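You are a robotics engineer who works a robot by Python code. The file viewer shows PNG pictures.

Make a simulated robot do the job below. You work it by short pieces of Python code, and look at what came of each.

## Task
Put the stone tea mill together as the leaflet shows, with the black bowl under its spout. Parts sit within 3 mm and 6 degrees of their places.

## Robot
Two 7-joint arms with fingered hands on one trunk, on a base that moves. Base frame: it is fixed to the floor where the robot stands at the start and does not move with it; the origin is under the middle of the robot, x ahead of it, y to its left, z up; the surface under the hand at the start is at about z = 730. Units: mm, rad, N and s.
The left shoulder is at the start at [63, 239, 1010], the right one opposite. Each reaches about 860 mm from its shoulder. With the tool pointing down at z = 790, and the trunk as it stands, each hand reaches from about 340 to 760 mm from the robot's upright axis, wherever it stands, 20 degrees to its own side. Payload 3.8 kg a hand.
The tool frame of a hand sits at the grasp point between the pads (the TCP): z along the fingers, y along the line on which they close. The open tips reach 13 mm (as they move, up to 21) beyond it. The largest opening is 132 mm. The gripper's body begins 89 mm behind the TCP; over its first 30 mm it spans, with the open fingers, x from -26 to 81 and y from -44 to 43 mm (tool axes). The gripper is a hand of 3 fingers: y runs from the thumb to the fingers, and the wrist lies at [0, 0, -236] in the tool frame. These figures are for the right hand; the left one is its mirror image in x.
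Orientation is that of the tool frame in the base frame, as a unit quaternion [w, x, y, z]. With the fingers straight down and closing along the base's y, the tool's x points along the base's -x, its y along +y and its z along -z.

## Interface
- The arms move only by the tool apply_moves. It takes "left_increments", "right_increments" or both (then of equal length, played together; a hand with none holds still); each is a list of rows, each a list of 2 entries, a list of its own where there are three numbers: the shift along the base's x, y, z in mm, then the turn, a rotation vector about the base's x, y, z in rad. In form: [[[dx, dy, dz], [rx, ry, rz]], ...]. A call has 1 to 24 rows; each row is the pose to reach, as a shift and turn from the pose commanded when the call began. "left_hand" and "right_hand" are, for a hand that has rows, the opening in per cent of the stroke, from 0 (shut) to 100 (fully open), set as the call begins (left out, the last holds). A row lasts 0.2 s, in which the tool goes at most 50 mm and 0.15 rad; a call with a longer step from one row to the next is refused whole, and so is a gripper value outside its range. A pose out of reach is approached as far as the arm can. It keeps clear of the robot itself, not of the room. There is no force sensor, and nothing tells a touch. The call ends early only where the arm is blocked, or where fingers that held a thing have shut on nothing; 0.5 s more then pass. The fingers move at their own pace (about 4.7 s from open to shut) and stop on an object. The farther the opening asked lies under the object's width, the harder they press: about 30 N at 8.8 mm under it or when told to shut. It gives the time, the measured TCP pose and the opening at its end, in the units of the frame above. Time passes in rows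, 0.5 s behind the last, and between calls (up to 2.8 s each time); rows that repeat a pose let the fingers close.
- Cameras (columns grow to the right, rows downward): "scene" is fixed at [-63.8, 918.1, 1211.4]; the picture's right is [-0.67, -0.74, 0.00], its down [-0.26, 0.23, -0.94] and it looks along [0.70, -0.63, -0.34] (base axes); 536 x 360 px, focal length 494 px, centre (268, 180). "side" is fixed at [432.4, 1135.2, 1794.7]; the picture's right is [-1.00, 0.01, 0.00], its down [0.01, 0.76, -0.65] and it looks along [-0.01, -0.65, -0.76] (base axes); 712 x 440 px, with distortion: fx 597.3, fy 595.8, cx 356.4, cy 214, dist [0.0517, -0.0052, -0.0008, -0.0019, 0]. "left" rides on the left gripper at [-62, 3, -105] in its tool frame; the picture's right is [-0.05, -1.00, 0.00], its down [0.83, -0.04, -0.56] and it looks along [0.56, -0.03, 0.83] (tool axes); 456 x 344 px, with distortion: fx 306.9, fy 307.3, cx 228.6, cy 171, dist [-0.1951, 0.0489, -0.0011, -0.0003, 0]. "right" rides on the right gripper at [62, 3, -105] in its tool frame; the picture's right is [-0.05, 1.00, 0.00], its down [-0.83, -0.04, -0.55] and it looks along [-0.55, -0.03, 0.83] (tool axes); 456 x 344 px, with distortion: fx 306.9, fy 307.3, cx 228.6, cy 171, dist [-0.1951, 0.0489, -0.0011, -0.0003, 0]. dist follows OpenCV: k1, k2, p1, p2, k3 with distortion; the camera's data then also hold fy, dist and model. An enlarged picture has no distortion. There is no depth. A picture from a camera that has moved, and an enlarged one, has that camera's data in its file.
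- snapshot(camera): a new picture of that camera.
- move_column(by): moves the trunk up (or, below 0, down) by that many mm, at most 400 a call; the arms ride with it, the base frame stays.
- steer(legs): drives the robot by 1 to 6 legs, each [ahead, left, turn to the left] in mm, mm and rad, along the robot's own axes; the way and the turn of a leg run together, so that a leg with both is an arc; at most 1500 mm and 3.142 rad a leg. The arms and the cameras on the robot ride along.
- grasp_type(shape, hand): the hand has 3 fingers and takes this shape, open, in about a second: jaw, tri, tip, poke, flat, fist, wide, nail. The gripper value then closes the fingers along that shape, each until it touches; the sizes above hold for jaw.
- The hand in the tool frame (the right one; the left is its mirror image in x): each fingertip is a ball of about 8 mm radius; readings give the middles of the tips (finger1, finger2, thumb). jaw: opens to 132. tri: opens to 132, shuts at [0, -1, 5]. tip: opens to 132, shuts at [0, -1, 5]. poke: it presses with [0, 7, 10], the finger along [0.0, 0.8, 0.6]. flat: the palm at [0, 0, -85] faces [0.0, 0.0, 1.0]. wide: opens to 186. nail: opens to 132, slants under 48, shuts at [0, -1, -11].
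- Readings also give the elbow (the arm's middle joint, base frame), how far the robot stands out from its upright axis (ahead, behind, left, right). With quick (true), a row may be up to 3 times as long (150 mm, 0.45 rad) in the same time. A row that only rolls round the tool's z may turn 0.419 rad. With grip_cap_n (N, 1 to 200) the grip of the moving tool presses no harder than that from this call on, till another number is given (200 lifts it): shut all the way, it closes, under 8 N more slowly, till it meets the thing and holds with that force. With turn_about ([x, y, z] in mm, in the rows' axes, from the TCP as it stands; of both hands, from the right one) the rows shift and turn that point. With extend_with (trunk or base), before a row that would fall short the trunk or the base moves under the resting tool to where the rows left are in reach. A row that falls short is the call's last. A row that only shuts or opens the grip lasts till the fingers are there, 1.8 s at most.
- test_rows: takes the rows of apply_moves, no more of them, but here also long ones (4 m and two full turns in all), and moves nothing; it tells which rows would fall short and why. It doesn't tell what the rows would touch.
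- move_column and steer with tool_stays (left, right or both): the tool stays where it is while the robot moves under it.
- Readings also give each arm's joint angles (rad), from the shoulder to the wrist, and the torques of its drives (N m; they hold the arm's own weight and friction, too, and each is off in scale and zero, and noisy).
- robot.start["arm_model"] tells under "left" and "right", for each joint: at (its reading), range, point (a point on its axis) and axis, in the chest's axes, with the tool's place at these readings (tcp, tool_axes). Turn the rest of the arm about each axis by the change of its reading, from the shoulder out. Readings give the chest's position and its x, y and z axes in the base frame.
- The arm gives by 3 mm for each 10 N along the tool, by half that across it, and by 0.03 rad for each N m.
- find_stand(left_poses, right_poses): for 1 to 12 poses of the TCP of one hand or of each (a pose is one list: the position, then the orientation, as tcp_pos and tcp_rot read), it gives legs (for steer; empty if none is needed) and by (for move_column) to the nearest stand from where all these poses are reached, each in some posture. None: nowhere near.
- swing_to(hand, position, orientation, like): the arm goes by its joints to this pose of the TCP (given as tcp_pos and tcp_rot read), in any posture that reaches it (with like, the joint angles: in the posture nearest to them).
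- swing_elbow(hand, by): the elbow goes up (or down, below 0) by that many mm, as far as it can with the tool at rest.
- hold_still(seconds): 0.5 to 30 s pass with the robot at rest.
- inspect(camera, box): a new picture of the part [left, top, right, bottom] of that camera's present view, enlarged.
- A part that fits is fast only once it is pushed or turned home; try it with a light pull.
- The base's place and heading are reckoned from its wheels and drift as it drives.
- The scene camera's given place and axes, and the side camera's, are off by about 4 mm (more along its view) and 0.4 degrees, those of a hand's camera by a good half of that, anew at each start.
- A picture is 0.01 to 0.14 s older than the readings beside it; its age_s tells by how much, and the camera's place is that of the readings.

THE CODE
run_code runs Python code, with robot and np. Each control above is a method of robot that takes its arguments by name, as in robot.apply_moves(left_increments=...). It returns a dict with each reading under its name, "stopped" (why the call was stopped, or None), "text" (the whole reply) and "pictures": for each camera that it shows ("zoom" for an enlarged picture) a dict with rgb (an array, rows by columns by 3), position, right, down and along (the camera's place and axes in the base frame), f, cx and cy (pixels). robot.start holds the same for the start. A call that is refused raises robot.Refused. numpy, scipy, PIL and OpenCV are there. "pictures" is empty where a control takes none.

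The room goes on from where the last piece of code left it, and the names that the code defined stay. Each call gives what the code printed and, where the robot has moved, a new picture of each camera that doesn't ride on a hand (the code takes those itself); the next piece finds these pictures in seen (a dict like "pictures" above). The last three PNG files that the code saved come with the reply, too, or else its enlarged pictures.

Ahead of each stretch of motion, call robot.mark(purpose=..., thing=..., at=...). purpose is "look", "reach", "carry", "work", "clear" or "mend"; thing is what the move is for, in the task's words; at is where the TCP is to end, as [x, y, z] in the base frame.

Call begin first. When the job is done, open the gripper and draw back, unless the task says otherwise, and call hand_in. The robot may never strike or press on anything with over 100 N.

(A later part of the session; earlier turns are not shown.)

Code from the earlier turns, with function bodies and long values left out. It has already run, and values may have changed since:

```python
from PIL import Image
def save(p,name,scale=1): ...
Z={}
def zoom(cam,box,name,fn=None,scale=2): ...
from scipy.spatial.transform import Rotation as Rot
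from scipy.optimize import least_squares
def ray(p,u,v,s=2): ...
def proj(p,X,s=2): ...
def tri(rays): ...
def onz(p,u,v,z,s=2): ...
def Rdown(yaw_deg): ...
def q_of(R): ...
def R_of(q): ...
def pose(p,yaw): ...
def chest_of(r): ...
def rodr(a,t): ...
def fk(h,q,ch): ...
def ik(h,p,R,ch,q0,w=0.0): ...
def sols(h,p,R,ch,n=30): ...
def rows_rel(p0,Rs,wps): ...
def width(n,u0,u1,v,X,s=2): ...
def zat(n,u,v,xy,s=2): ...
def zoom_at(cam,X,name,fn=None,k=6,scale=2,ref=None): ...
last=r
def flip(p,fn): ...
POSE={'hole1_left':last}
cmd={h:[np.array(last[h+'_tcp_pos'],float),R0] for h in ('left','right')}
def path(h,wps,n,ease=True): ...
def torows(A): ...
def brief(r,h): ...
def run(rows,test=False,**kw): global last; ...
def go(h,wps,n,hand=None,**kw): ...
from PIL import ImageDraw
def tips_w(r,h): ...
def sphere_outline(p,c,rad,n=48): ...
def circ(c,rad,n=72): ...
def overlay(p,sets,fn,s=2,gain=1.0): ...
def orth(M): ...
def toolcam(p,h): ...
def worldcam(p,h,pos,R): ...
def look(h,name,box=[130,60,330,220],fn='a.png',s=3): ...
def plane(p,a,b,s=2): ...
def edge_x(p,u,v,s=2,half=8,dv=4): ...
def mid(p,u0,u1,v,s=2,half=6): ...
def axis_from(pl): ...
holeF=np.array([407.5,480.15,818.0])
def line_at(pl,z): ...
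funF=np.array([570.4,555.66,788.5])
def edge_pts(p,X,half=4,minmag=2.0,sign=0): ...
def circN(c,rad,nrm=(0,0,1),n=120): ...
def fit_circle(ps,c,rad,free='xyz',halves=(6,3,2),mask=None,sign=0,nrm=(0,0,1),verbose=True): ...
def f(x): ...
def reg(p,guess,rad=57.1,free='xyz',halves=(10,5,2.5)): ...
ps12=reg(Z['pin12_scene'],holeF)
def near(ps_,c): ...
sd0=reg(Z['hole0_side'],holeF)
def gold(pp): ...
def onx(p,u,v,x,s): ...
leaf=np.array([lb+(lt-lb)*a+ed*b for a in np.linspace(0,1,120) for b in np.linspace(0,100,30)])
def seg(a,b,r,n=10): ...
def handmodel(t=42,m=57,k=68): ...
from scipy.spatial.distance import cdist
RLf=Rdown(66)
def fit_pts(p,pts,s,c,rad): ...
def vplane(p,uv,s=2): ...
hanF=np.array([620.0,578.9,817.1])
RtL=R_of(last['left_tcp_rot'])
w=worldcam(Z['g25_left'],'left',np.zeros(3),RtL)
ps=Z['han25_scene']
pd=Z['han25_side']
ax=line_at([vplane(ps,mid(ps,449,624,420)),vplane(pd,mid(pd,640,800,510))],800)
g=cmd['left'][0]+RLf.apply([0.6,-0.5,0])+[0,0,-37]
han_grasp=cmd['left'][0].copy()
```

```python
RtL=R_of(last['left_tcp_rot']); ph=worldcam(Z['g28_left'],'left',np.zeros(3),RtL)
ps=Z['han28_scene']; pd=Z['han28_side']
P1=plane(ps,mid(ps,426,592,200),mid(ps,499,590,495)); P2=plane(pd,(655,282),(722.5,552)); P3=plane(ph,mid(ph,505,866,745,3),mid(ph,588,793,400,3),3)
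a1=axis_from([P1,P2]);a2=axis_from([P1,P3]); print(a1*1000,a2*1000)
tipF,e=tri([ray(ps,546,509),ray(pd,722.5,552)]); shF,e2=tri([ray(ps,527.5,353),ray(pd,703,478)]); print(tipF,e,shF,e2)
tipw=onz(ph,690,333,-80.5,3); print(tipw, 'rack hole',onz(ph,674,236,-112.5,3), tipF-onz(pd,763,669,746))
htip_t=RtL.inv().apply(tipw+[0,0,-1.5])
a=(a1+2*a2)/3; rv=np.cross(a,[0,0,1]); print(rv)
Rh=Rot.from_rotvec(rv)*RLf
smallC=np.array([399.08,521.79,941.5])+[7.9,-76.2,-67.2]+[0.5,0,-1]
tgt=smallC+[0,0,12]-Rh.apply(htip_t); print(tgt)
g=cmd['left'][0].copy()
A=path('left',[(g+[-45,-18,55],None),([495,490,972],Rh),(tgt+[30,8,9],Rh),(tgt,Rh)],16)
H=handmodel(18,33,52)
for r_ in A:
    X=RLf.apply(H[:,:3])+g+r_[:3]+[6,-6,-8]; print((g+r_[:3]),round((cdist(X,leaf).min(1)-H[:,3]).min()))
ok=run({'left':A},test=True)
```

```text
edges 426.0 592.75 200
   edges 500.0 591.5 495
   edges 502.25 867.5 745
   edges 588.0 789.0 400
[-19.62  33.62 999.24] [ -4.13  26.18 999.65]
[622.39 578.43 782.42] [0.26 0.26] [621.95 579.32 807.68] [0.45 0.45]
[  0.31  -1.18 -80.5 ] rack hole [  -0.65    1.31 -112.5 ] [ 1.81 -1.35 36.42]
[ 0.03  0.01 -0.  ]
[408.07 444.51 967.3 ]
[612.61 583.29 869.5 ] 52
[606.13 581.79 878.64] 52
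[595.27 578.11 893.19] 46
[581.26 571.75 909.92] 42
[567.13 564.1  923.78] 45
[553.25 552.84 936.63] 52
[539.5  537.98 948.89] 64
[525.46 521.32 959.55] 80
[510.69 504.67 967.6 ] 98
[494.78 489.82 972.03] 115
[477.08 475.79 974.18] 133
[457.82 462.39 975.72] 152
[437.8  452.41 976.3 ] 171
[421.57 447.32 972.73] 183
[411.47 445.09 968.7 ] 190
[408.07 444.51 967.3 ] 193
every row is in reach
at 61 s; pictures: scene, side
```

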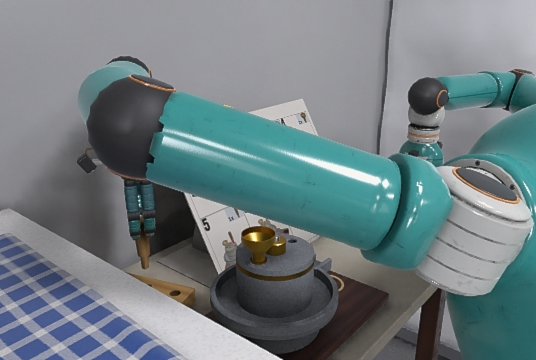

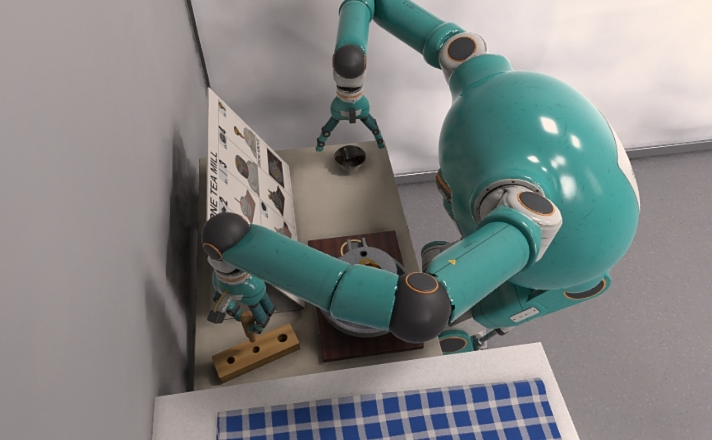

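```python
robot.mark(purpose='carry',thing='wooden handle',at=(tgt-[0,0,38]).tolist())
run({'left':A})
smallF=holeF+[5,-40.8,46]
look('left','g29_left',[110,40,350,220])
zoom_at('side',smallF+[0,0,25],'han29_side','b.png'); zoom_at('scene',smallF+[0,0,10],'han29_scene','c.png');
p=robot.snapshot(camera='left')['pictures']['left']; Z['left29']=p
```

```text
left t 64.6 stopped None pos [410.9, 444.0, 967.4] cmd [408.07 444.51 967.3 ] roterr(mrad) [ 4.7  -1.91 -1.48] w 14.6
   tips [[-12.5, 15.2, 5.0], [11.8, 13.1, 5.0], [-0.5, -18.3, 3.6]] q [-0.401, 2.286, 1.632, 2.152, -0.915, 1.724, 0.874] tq [8.63, 1.57, 5.91, -3.28, 0.03, 0.15, -0.03] elbow [308.1, 712.3, 1151.4] chest [126.7, 242.2, 999.9]
["left joints allow a turn about the tool's z of: [4.014, -2.269]"]
at 65 s; pictures: scene, side, a.png, b.png, c.png
```

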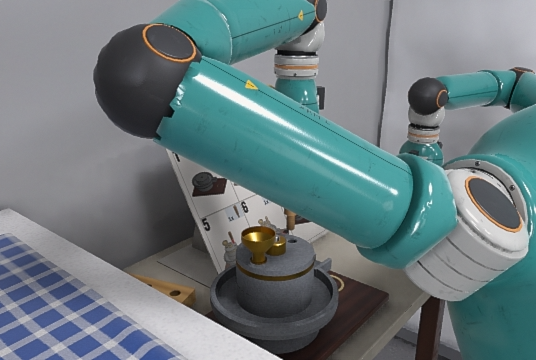

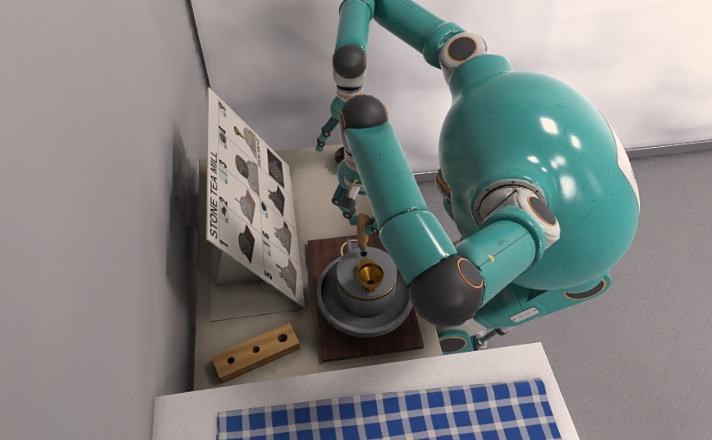

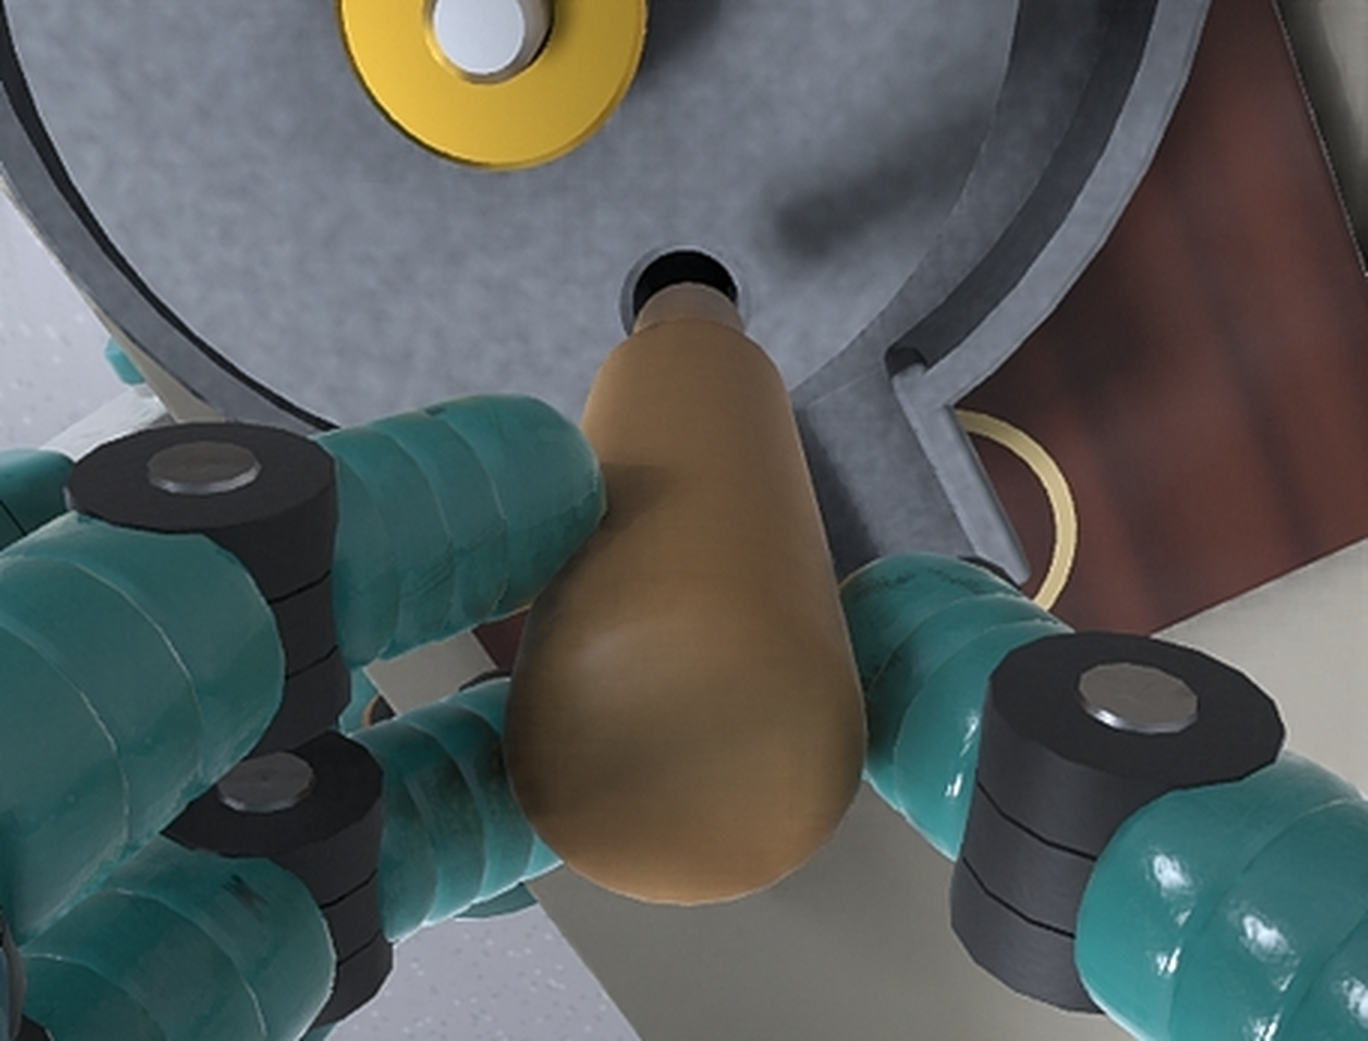

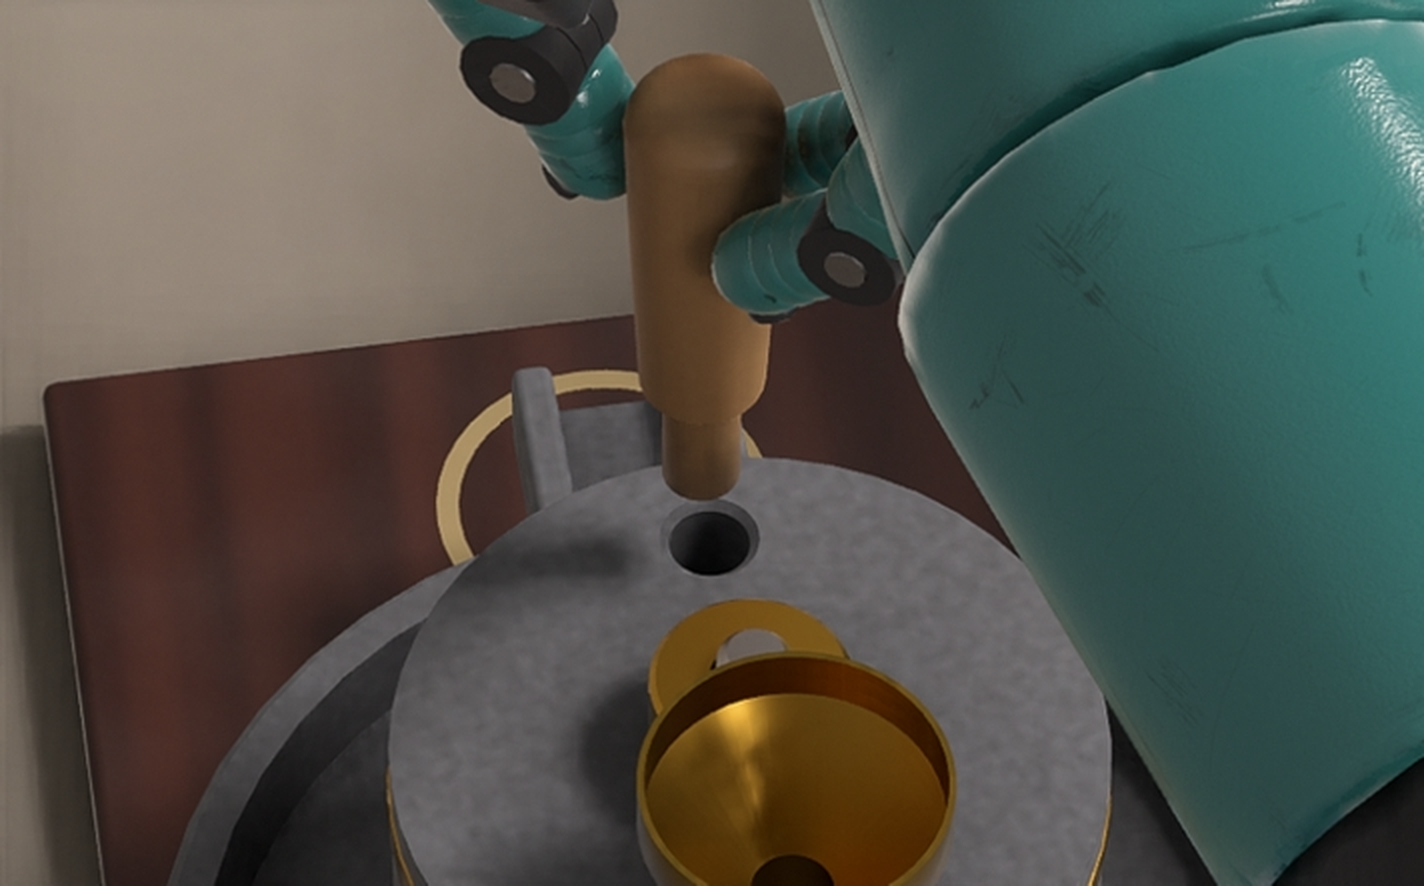

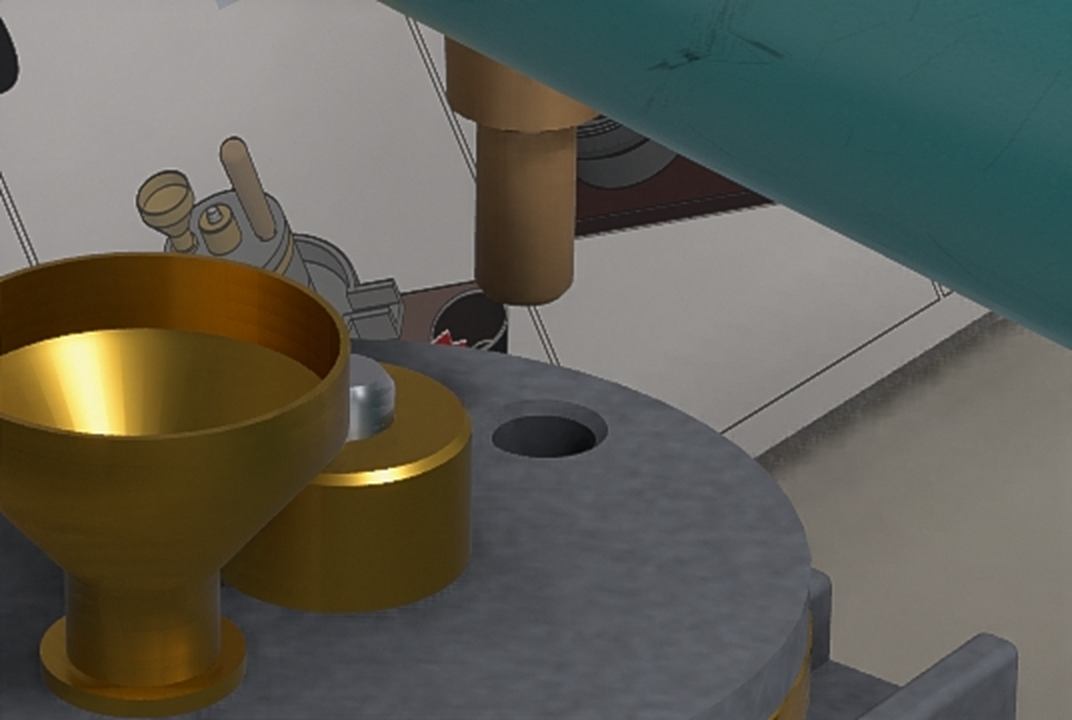

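```python
ps=Z['han29_scene']; pd=Z['han29_side']
h1=mid(ps,492,597,437); h2=mid(pd,670,750,543)
hF,e=tri([ray(ps,544.5,428.5),ray(pd,710,538)]); print(hF,e)
m1=mid(ps,475,573,265); m2=mid(pd,662,739,455)
H0=line_at([vplane(ps,h1),vplane(pd,h2)],880); T0=line_at([vplane(ps,m1),vplane(pd,m2)],880); print('tip-hole',T0-H0)
P1=plane(ps,mid(ps,477,576,145),m1); P2=plane(pd,mid(pd,624,786,128),m2); print(axis_from([P1,P2])*1000)
print('shoulder',zat('han29_scene',526,101,T0[:2])-zat('han29_scene',544.5,428.5,H0[:2]),'tip',zat('han29_scene',524,282,T0[:2])-zat('han29_scene',544.5,428.5,H0[:2]))
RtL=R_of(last['left_tcp_rot']); w=worldcam(Z['g29_left'],'left',np.zeros(3),RtL)
c=fit_pts(w,[(12,10),(130,275),(335,425),(990,130),(880,320),(1015,10)],3,[-6,42,-98],57.1); top=fit_circle(w,c,57.1,'xyz',(2,1.5))
print(onz(w,685,308,top[2],3),onz(w,690,333,-80.5,3))
```

```text
edges 492.25 595.5 437
   edges 669.0 750.0 543
[411.72 439.21 864.86] [0.85 0.85]
   edges 474.5 574.0 265
   edges 662.0 740.0 455
tip-hole [1.63 2.42 0.  ]
   edges 476.25 576.5 145
   edges 622.5 786.25 128
[   1.57   -2.04 1000.  ]
shoulder [ 1.77  2.56 45.57] tip [ 1.67  2.46 20.74]
  circle [ -7.2   41.35 -93.96  57.1 ] tilt mrad [0. 0.] n 43 inl 41 med 0.035
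[ -1.52   0.62 -93.96] [ -0.42   1.42 -80.5 ]
at 65 s; pictures: none, as the robot has not moved
```

```python
d=np.array([-1.65,-2.3,0])
A=np.array([np.r_[d*f+[0,0,-dz],0,0,0] for f,dz in [(0.7,4),(1,10),(1,15),(1,19),(1,23),(1,29),(1,36),(1,42),(1,45),(1,47)]])
robot.mark(purpose='carry',thing='wooden handle',at=(cmd['left'][0]+A[-1,:3]).tolist())
run({'left':A})
look('left','g30_left',[110,40,350,220])
zoom_at('side',smallF+[0,0,25],'han30_side','b.png'); zoom_at('scene',smallF+[0,0,10],'han30_scene','c.png');
```

```text
left t 67.0 stopped None pos [408.4, 441.3, 922.0] cmd [406.42 442.21 920.3 ] roterr(mrad) [ 4.71 -1.88 -3.16] w 14.7
   tips [[-12.5, 15.2, 5.0], [11.8, 10.8, 4.2], [0.2, -16.5, 4.4]] q [-0.449, 2.276, 1.555, 2.253, -0.997, 1.602, 0.899] tq [7.58, 1.48, 4.68, -1.93, -0.21, -0.06, 0.03] elbow [312.8, 718.2, 1143.2] chest [126.5, 242.0, 999.9]
["left joints allow a turn about the tool's z of: [4.014, -2.094]"]
at 67 s; pictures: scene, side, a.png, b.png, c.png
```

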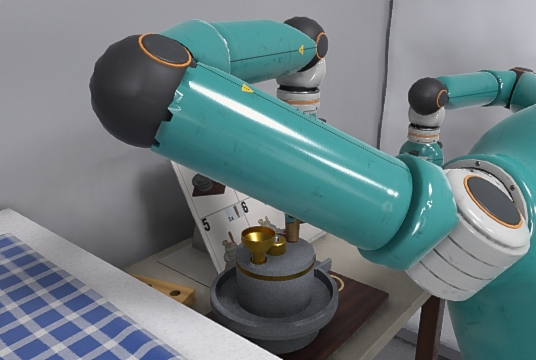

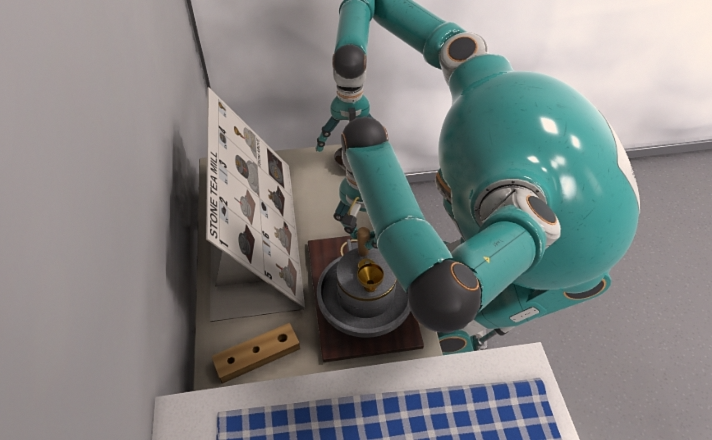

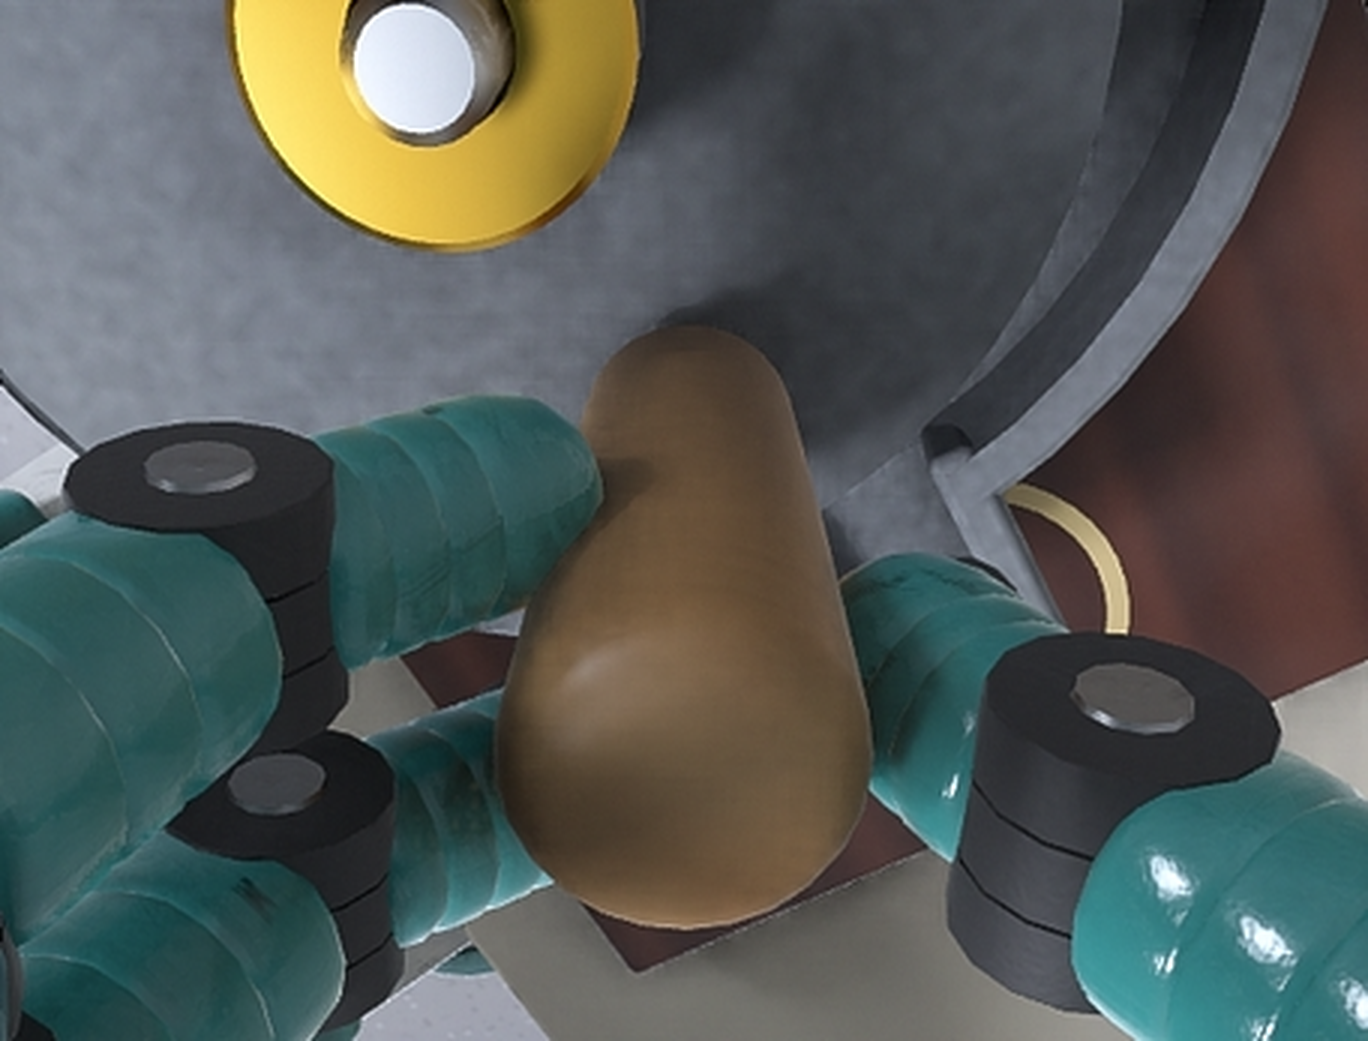

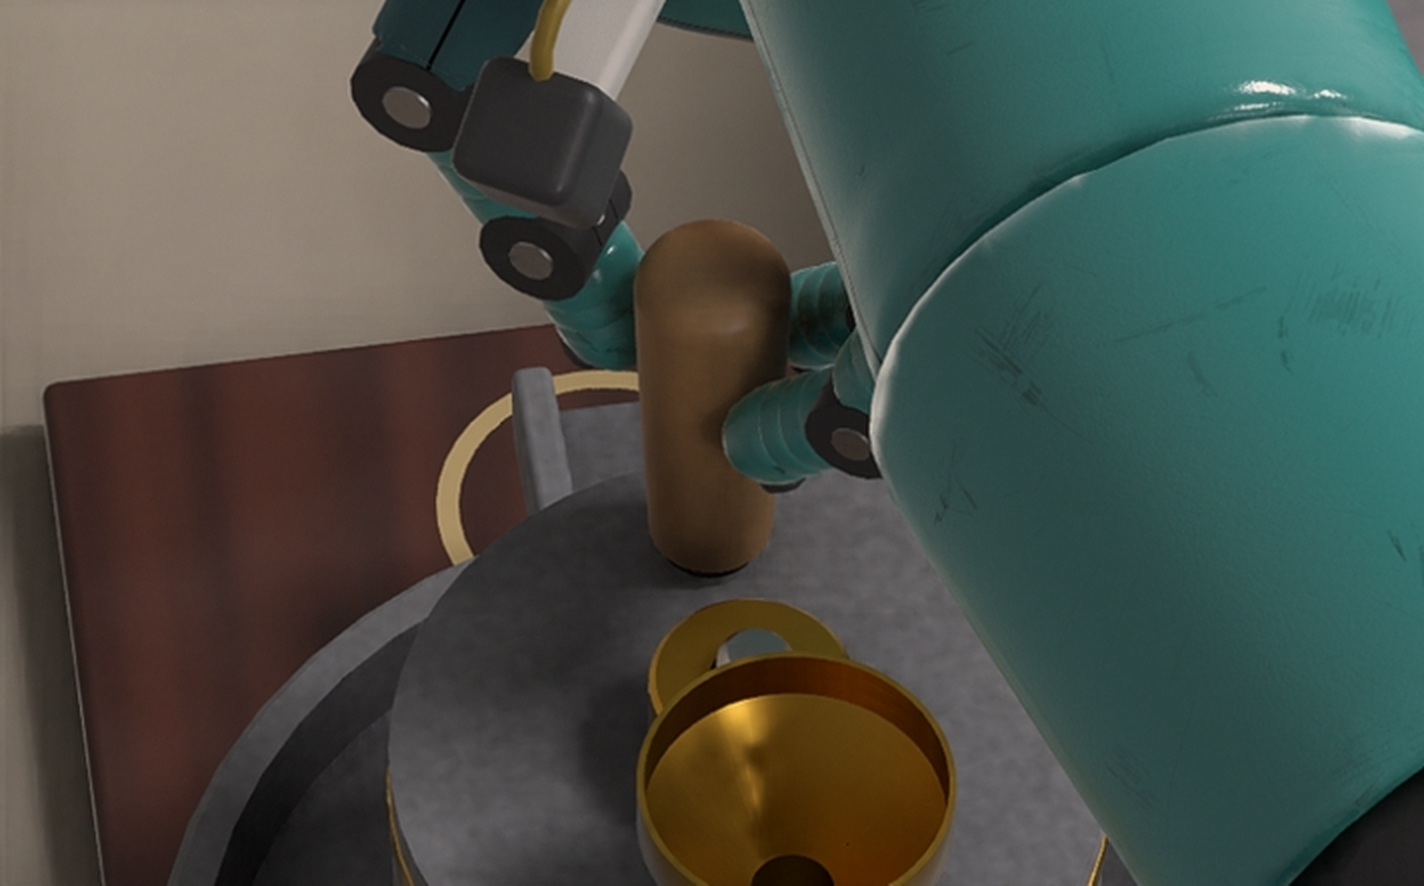

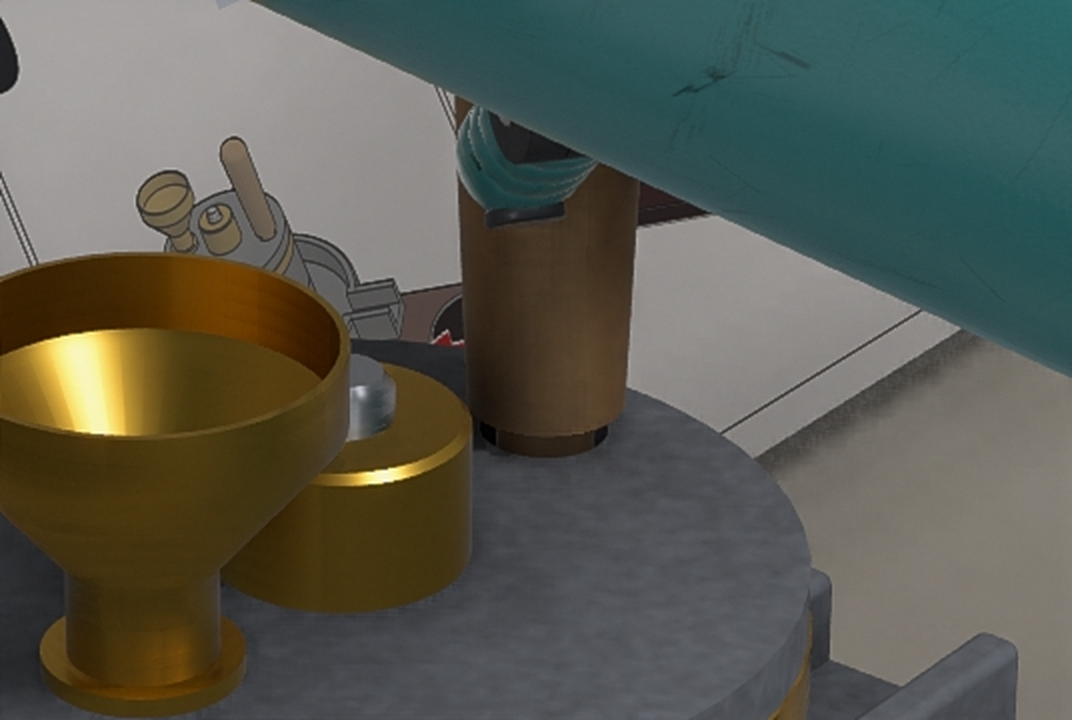

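```python
ims=[]
for n,z0 in (('right12',-41),('right14',23),('right19x',0)):
    if n not in Z: continue
    w=worldcam(Z[n],'right',np.zeros(3),R_of(POSE[n]['right_tcp_rot']))
    top=fit_circle(w,[0,0,z0],57.1); sm=fit_circle(w,top[:3]+[-9.6,-40,-1.5],6.5,'xyr',(4,2),sign=1)
    u,v=proj(w,sm[:3],1)[0]; x0,y0=int(u-28),int(v-28); s=12
    im=Image.fromarray(np.clip(w['rgb'][y0:y0+56,x0:x0+56].astype(float)*2.5,0,255).astype(np.uint8)).resize((56*s,56*s),Image.BICUBIC); dr=ImageDraw.Draw(im)
    for dep,col in ((18,'red'),(22,'yellow'),(26,'lime'),(30,'cyan')):
        for a,b in proj(w,circ([sm[0],sm[1],top[2]-dep],sm[3],90),1): dr.ellipse([(a-x0)*s-1,(b-y0)*s-1,(a-x0)*s+1,(b-y0)*s+1],fill=col)
    ims.append(np.array(im))
Image.fromarray(np.hstack(ims)).save('a.png')
def crop(p,box,s,flip=False,gain=1.4):
    a=np.clip(p['rgb'][box[1]:box[3],box[0]:box[2]].astype(float)*gain,0,255).astype(np.uint8)
    if flip: a=a[::-1,::-1]
    return np.array(Image.fromarray(a).resize((a.shape[1]*s,a.shape[0]*s),Image.BICUBIC))
Image.fromarray(np.hstack([crop(Z['han30_scene'],[60,60,160,140],7),crop(Z['pin12_scene'],[5,55,105,135],7)])).save('b.png')
```

```text
circle [  0.71  -1.16 -40.94  57.1 ] tilt mrad [0. 0.] n 110 inl 94 med 0.075
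  circle [ -8.74 -41.19 -42.44   6.48] tilt mrad [0. 0.] n 116 inl 115 med 0.051
  circle [-0.88  1.07 23.2  57.1 ] tilt mrad [0. 0.] n 102 inl 90 med 0.081
  circle [-10.29 -38.94  21.7    6.52] tilt mrad [0. 0.] n 108 inl 108 med 0.021
at 67 s; pictures: a.png, b.png
```

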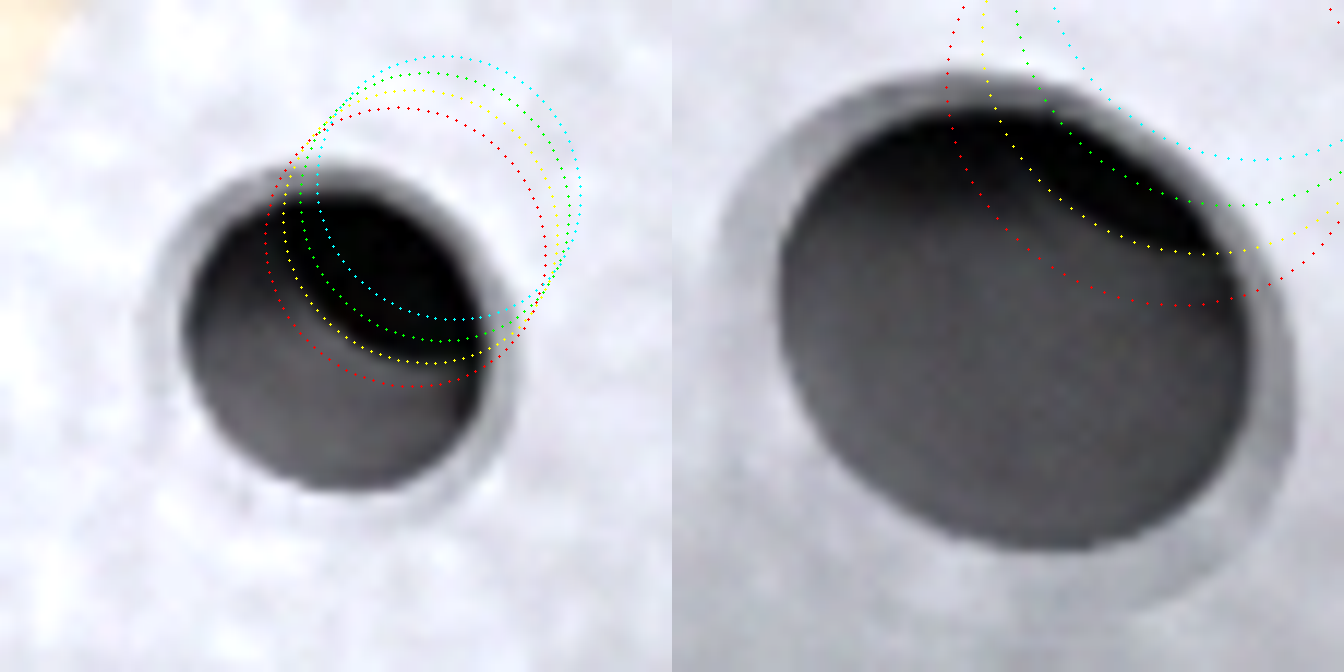

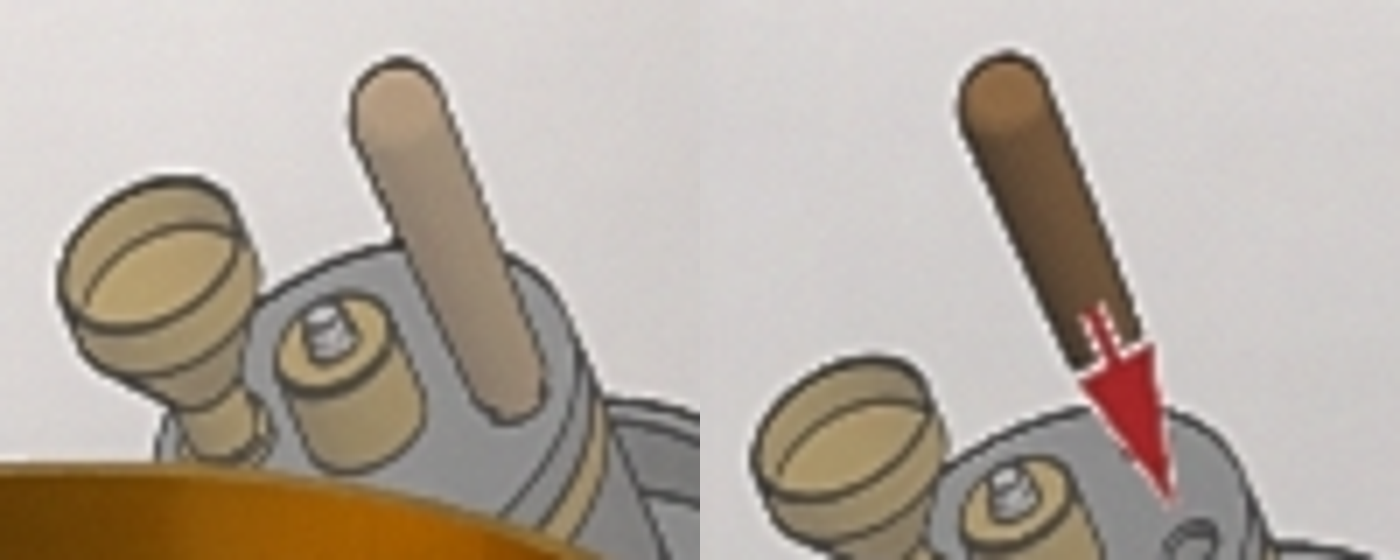

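```python
p=zoom('right',[130,25,330,195],'bowl30_right'); RtR=R_of(last['right_tcp_rot']); POSE['bowl30_right']=last
w=worldcam(p,'right',np.zeros(3),RtR); wf=worldcam(Z['right19'],'right',np.zeros(3),RtR)
bs=fit_circle(Z['stone_side'],onz(Z['stone_side'],714,175,756),40,'xyr',(3,2))
c=fit_pts(wf,[(465,330),(920,325),(695,539),(695,121)],3,[0,0,-40],40); print(c)
br=fit_circle(w,c,40,'xyz',(2,1.5),sign=1)
fl=tri([ray(wf,692,291,3),(br[:3],np.array([0,0,1.]))]); print('floor',fl)
overlay(w,[circ(br[:3],40)],'a.png',3)
sc=Z['stone_scene']
r1=fit_circle(sc,onz(sc,785,196,755),40,'xyr',(3,2))
def f(x):
    return [np.linalg.norm((onz(sc,u,v,x[0])-r1[:3])[:2])-x[1] for u,v in [(688,327),(715,345),(778,356),(840,349),(868,334)]]
print('base z,r',least_squares(f,[722,21]).x)
sr=dict(Z['ring0_scene']); sr['position']=ps12['position'].copy(); Z['tmp']=sr
bsd=dict(Z['ring0_side']); bsd['position']=sd0['position'].copy()
cn,e=tri([ray(sr,597,130),ray(bsd,833,336)]); print('spout corner',cn,e,'bottom',zat('tmp',593,253,cn[:2]))
print(RtR.inv().apply(br[:3]))
```

```text
circle [437.17  55.72 756.    39.99] tilt mrad [0. 0.] n 110 inl 94 med 0.06
[ -0.     1.96 -38.96]
  circle [  0.32   1.53 -38.36  40.  ] tilt mrad [0. 0.] n 108 inl 108 med 0.03
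floor (array([  0.15,   1.51, -68.87]), array([0.16, 0.16]))
  circle [437.63  49.66 755.    40.33] tilt mrad [0. 0.] n 92 inl 50 med 0.236
base z,r [723.64  22.68]
spout corner [  -0.54 -129.8   -16.13] [0.03 0.03] bottom [  -0.79 -130.    -35.56]
[-1.2  -0.56 38.37]
at 67 s; pictures: a.png
```

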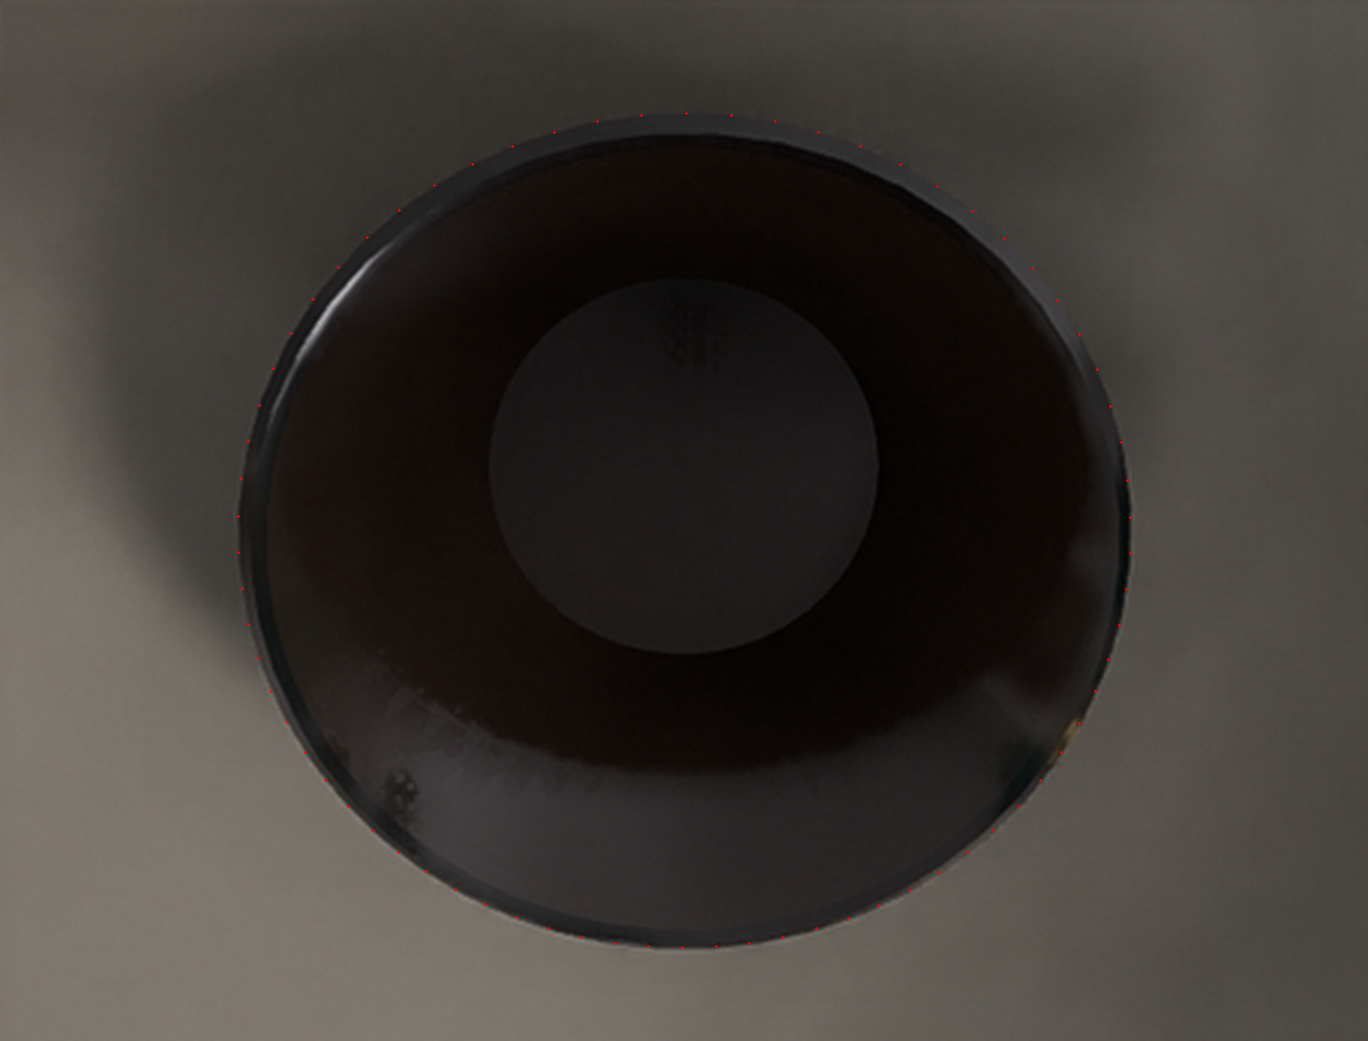

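```python
robot.mark(purpose='clear',thing='wooden handle',at=[500,525,975])
run({'left':np.zeros((1,6))},left_hand=28)
g=cmd['left'][0].copy()
AL=path('left',[(g+[0,0,36],None),(g+[25,20,54],RLf),([500,525,975],RLf)],10)
bg=cmd['right'][0]+br[:3]+[0,0,-3]
AR=path('right',[(bg,None)],10)
if last['left_gripper_width']>30 and run({'left':AL,'right':AR},test=True):
    robot.mark(purpose='reach',thing='black bowl',at=bg.tolist())
    run({'left':AL,'right':AR},right_hand=70)
p=look('right','b31_right',[70,30,390,270],None)
w=worldcam(p,'right',np.zeros(3),R_of(last['right_tcp_rot'])); c=fit_circle(w,[0,0,3],40,'xyz',(5,2,1.5),sign=1)
overlay(w,[circ(c[:3],40)],'a.png',3)
zoom_at('side',[436,53,770],'b31_side','b.png'); zoom_at('scene',holeF+[0,0,50],'mill31_scene','c.png',k=4);
```

```text
left t 68.2 stopped None pos [407.7, 440.6, 920.1] cmd [406.42 442.21 920.3 ] roterr(mrad) [ 4.71 -1.88 -3.16] w 36.4
   tips [[-11.3, 26.6, 5.7], [12.0, 26.0, 4.8], [0.2, -26.7, 3.5]] q [-0.45, 2.276, 1.553, 2.257, -0.998, 1.599, 0.901] tq [9.01, 1.27, 5.94, -2.68, -0.09, 0.08, 0.02] elbow [310.0, 716.2, 1141.6] chest [126.7, 242.2, 999.9]
["left joints allow a turn about the tool's z of: [4.014, -2.094]"]
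every row is in reach
left t 70.6 stopped None pos [503.1, 523.0, 975.8] cmd [500. 525. 975.] roterr(mrad) [ 1.09 -1.68  0.25] w 36.3
   tips [[-11.3, 26.6, 5.7], [12.0, 26.1, 6.3], [0.2, -26.7, 3.5]] q [-0.466, 2.215, 1.527, 1.833, -1.073, 1.787, 0.464] tq [10.38, 2.03, 6.86, -2.02, -0.23, 0.08, 0.06] elbow [299.2, 726.8, 1132.9] chest [126.7, 242.2, 1000.2]
right t 70.6 stopped None pos [433.4, 57.8, 762.0] cmd [432.82  58.03 761.64] roterr(mrad) [ 5.64  0.4  -3.02] w 90.2
   tips [[11.9, 53.8, 5.9], [-12.2, 52.7, 5.5], [0.5, -54.6, 4.2]] q [1.716, 1.356, -1.068, 2.457, 1.576, -1.555, -1.77] tq [8.19, 3.25, 4.84, -0.12, -0.02, -0.1, -0.05] elbow [387.6, -236.8, 999.4] chest [126.7, 242.2, 1000.2]
["left joints allow a turn about the tool's z of: [3.491, -2.618]", "right joints allow a turn about the tool's z of: [4.712, -1.222]"]
  circle [ 0.2  -0.3   1.13 40.  ] tilt mrad [0. 0.] n 101 inl 101 med 0.049
at 71 s; pictures: scene, side, a.png, b.png, c.png
```

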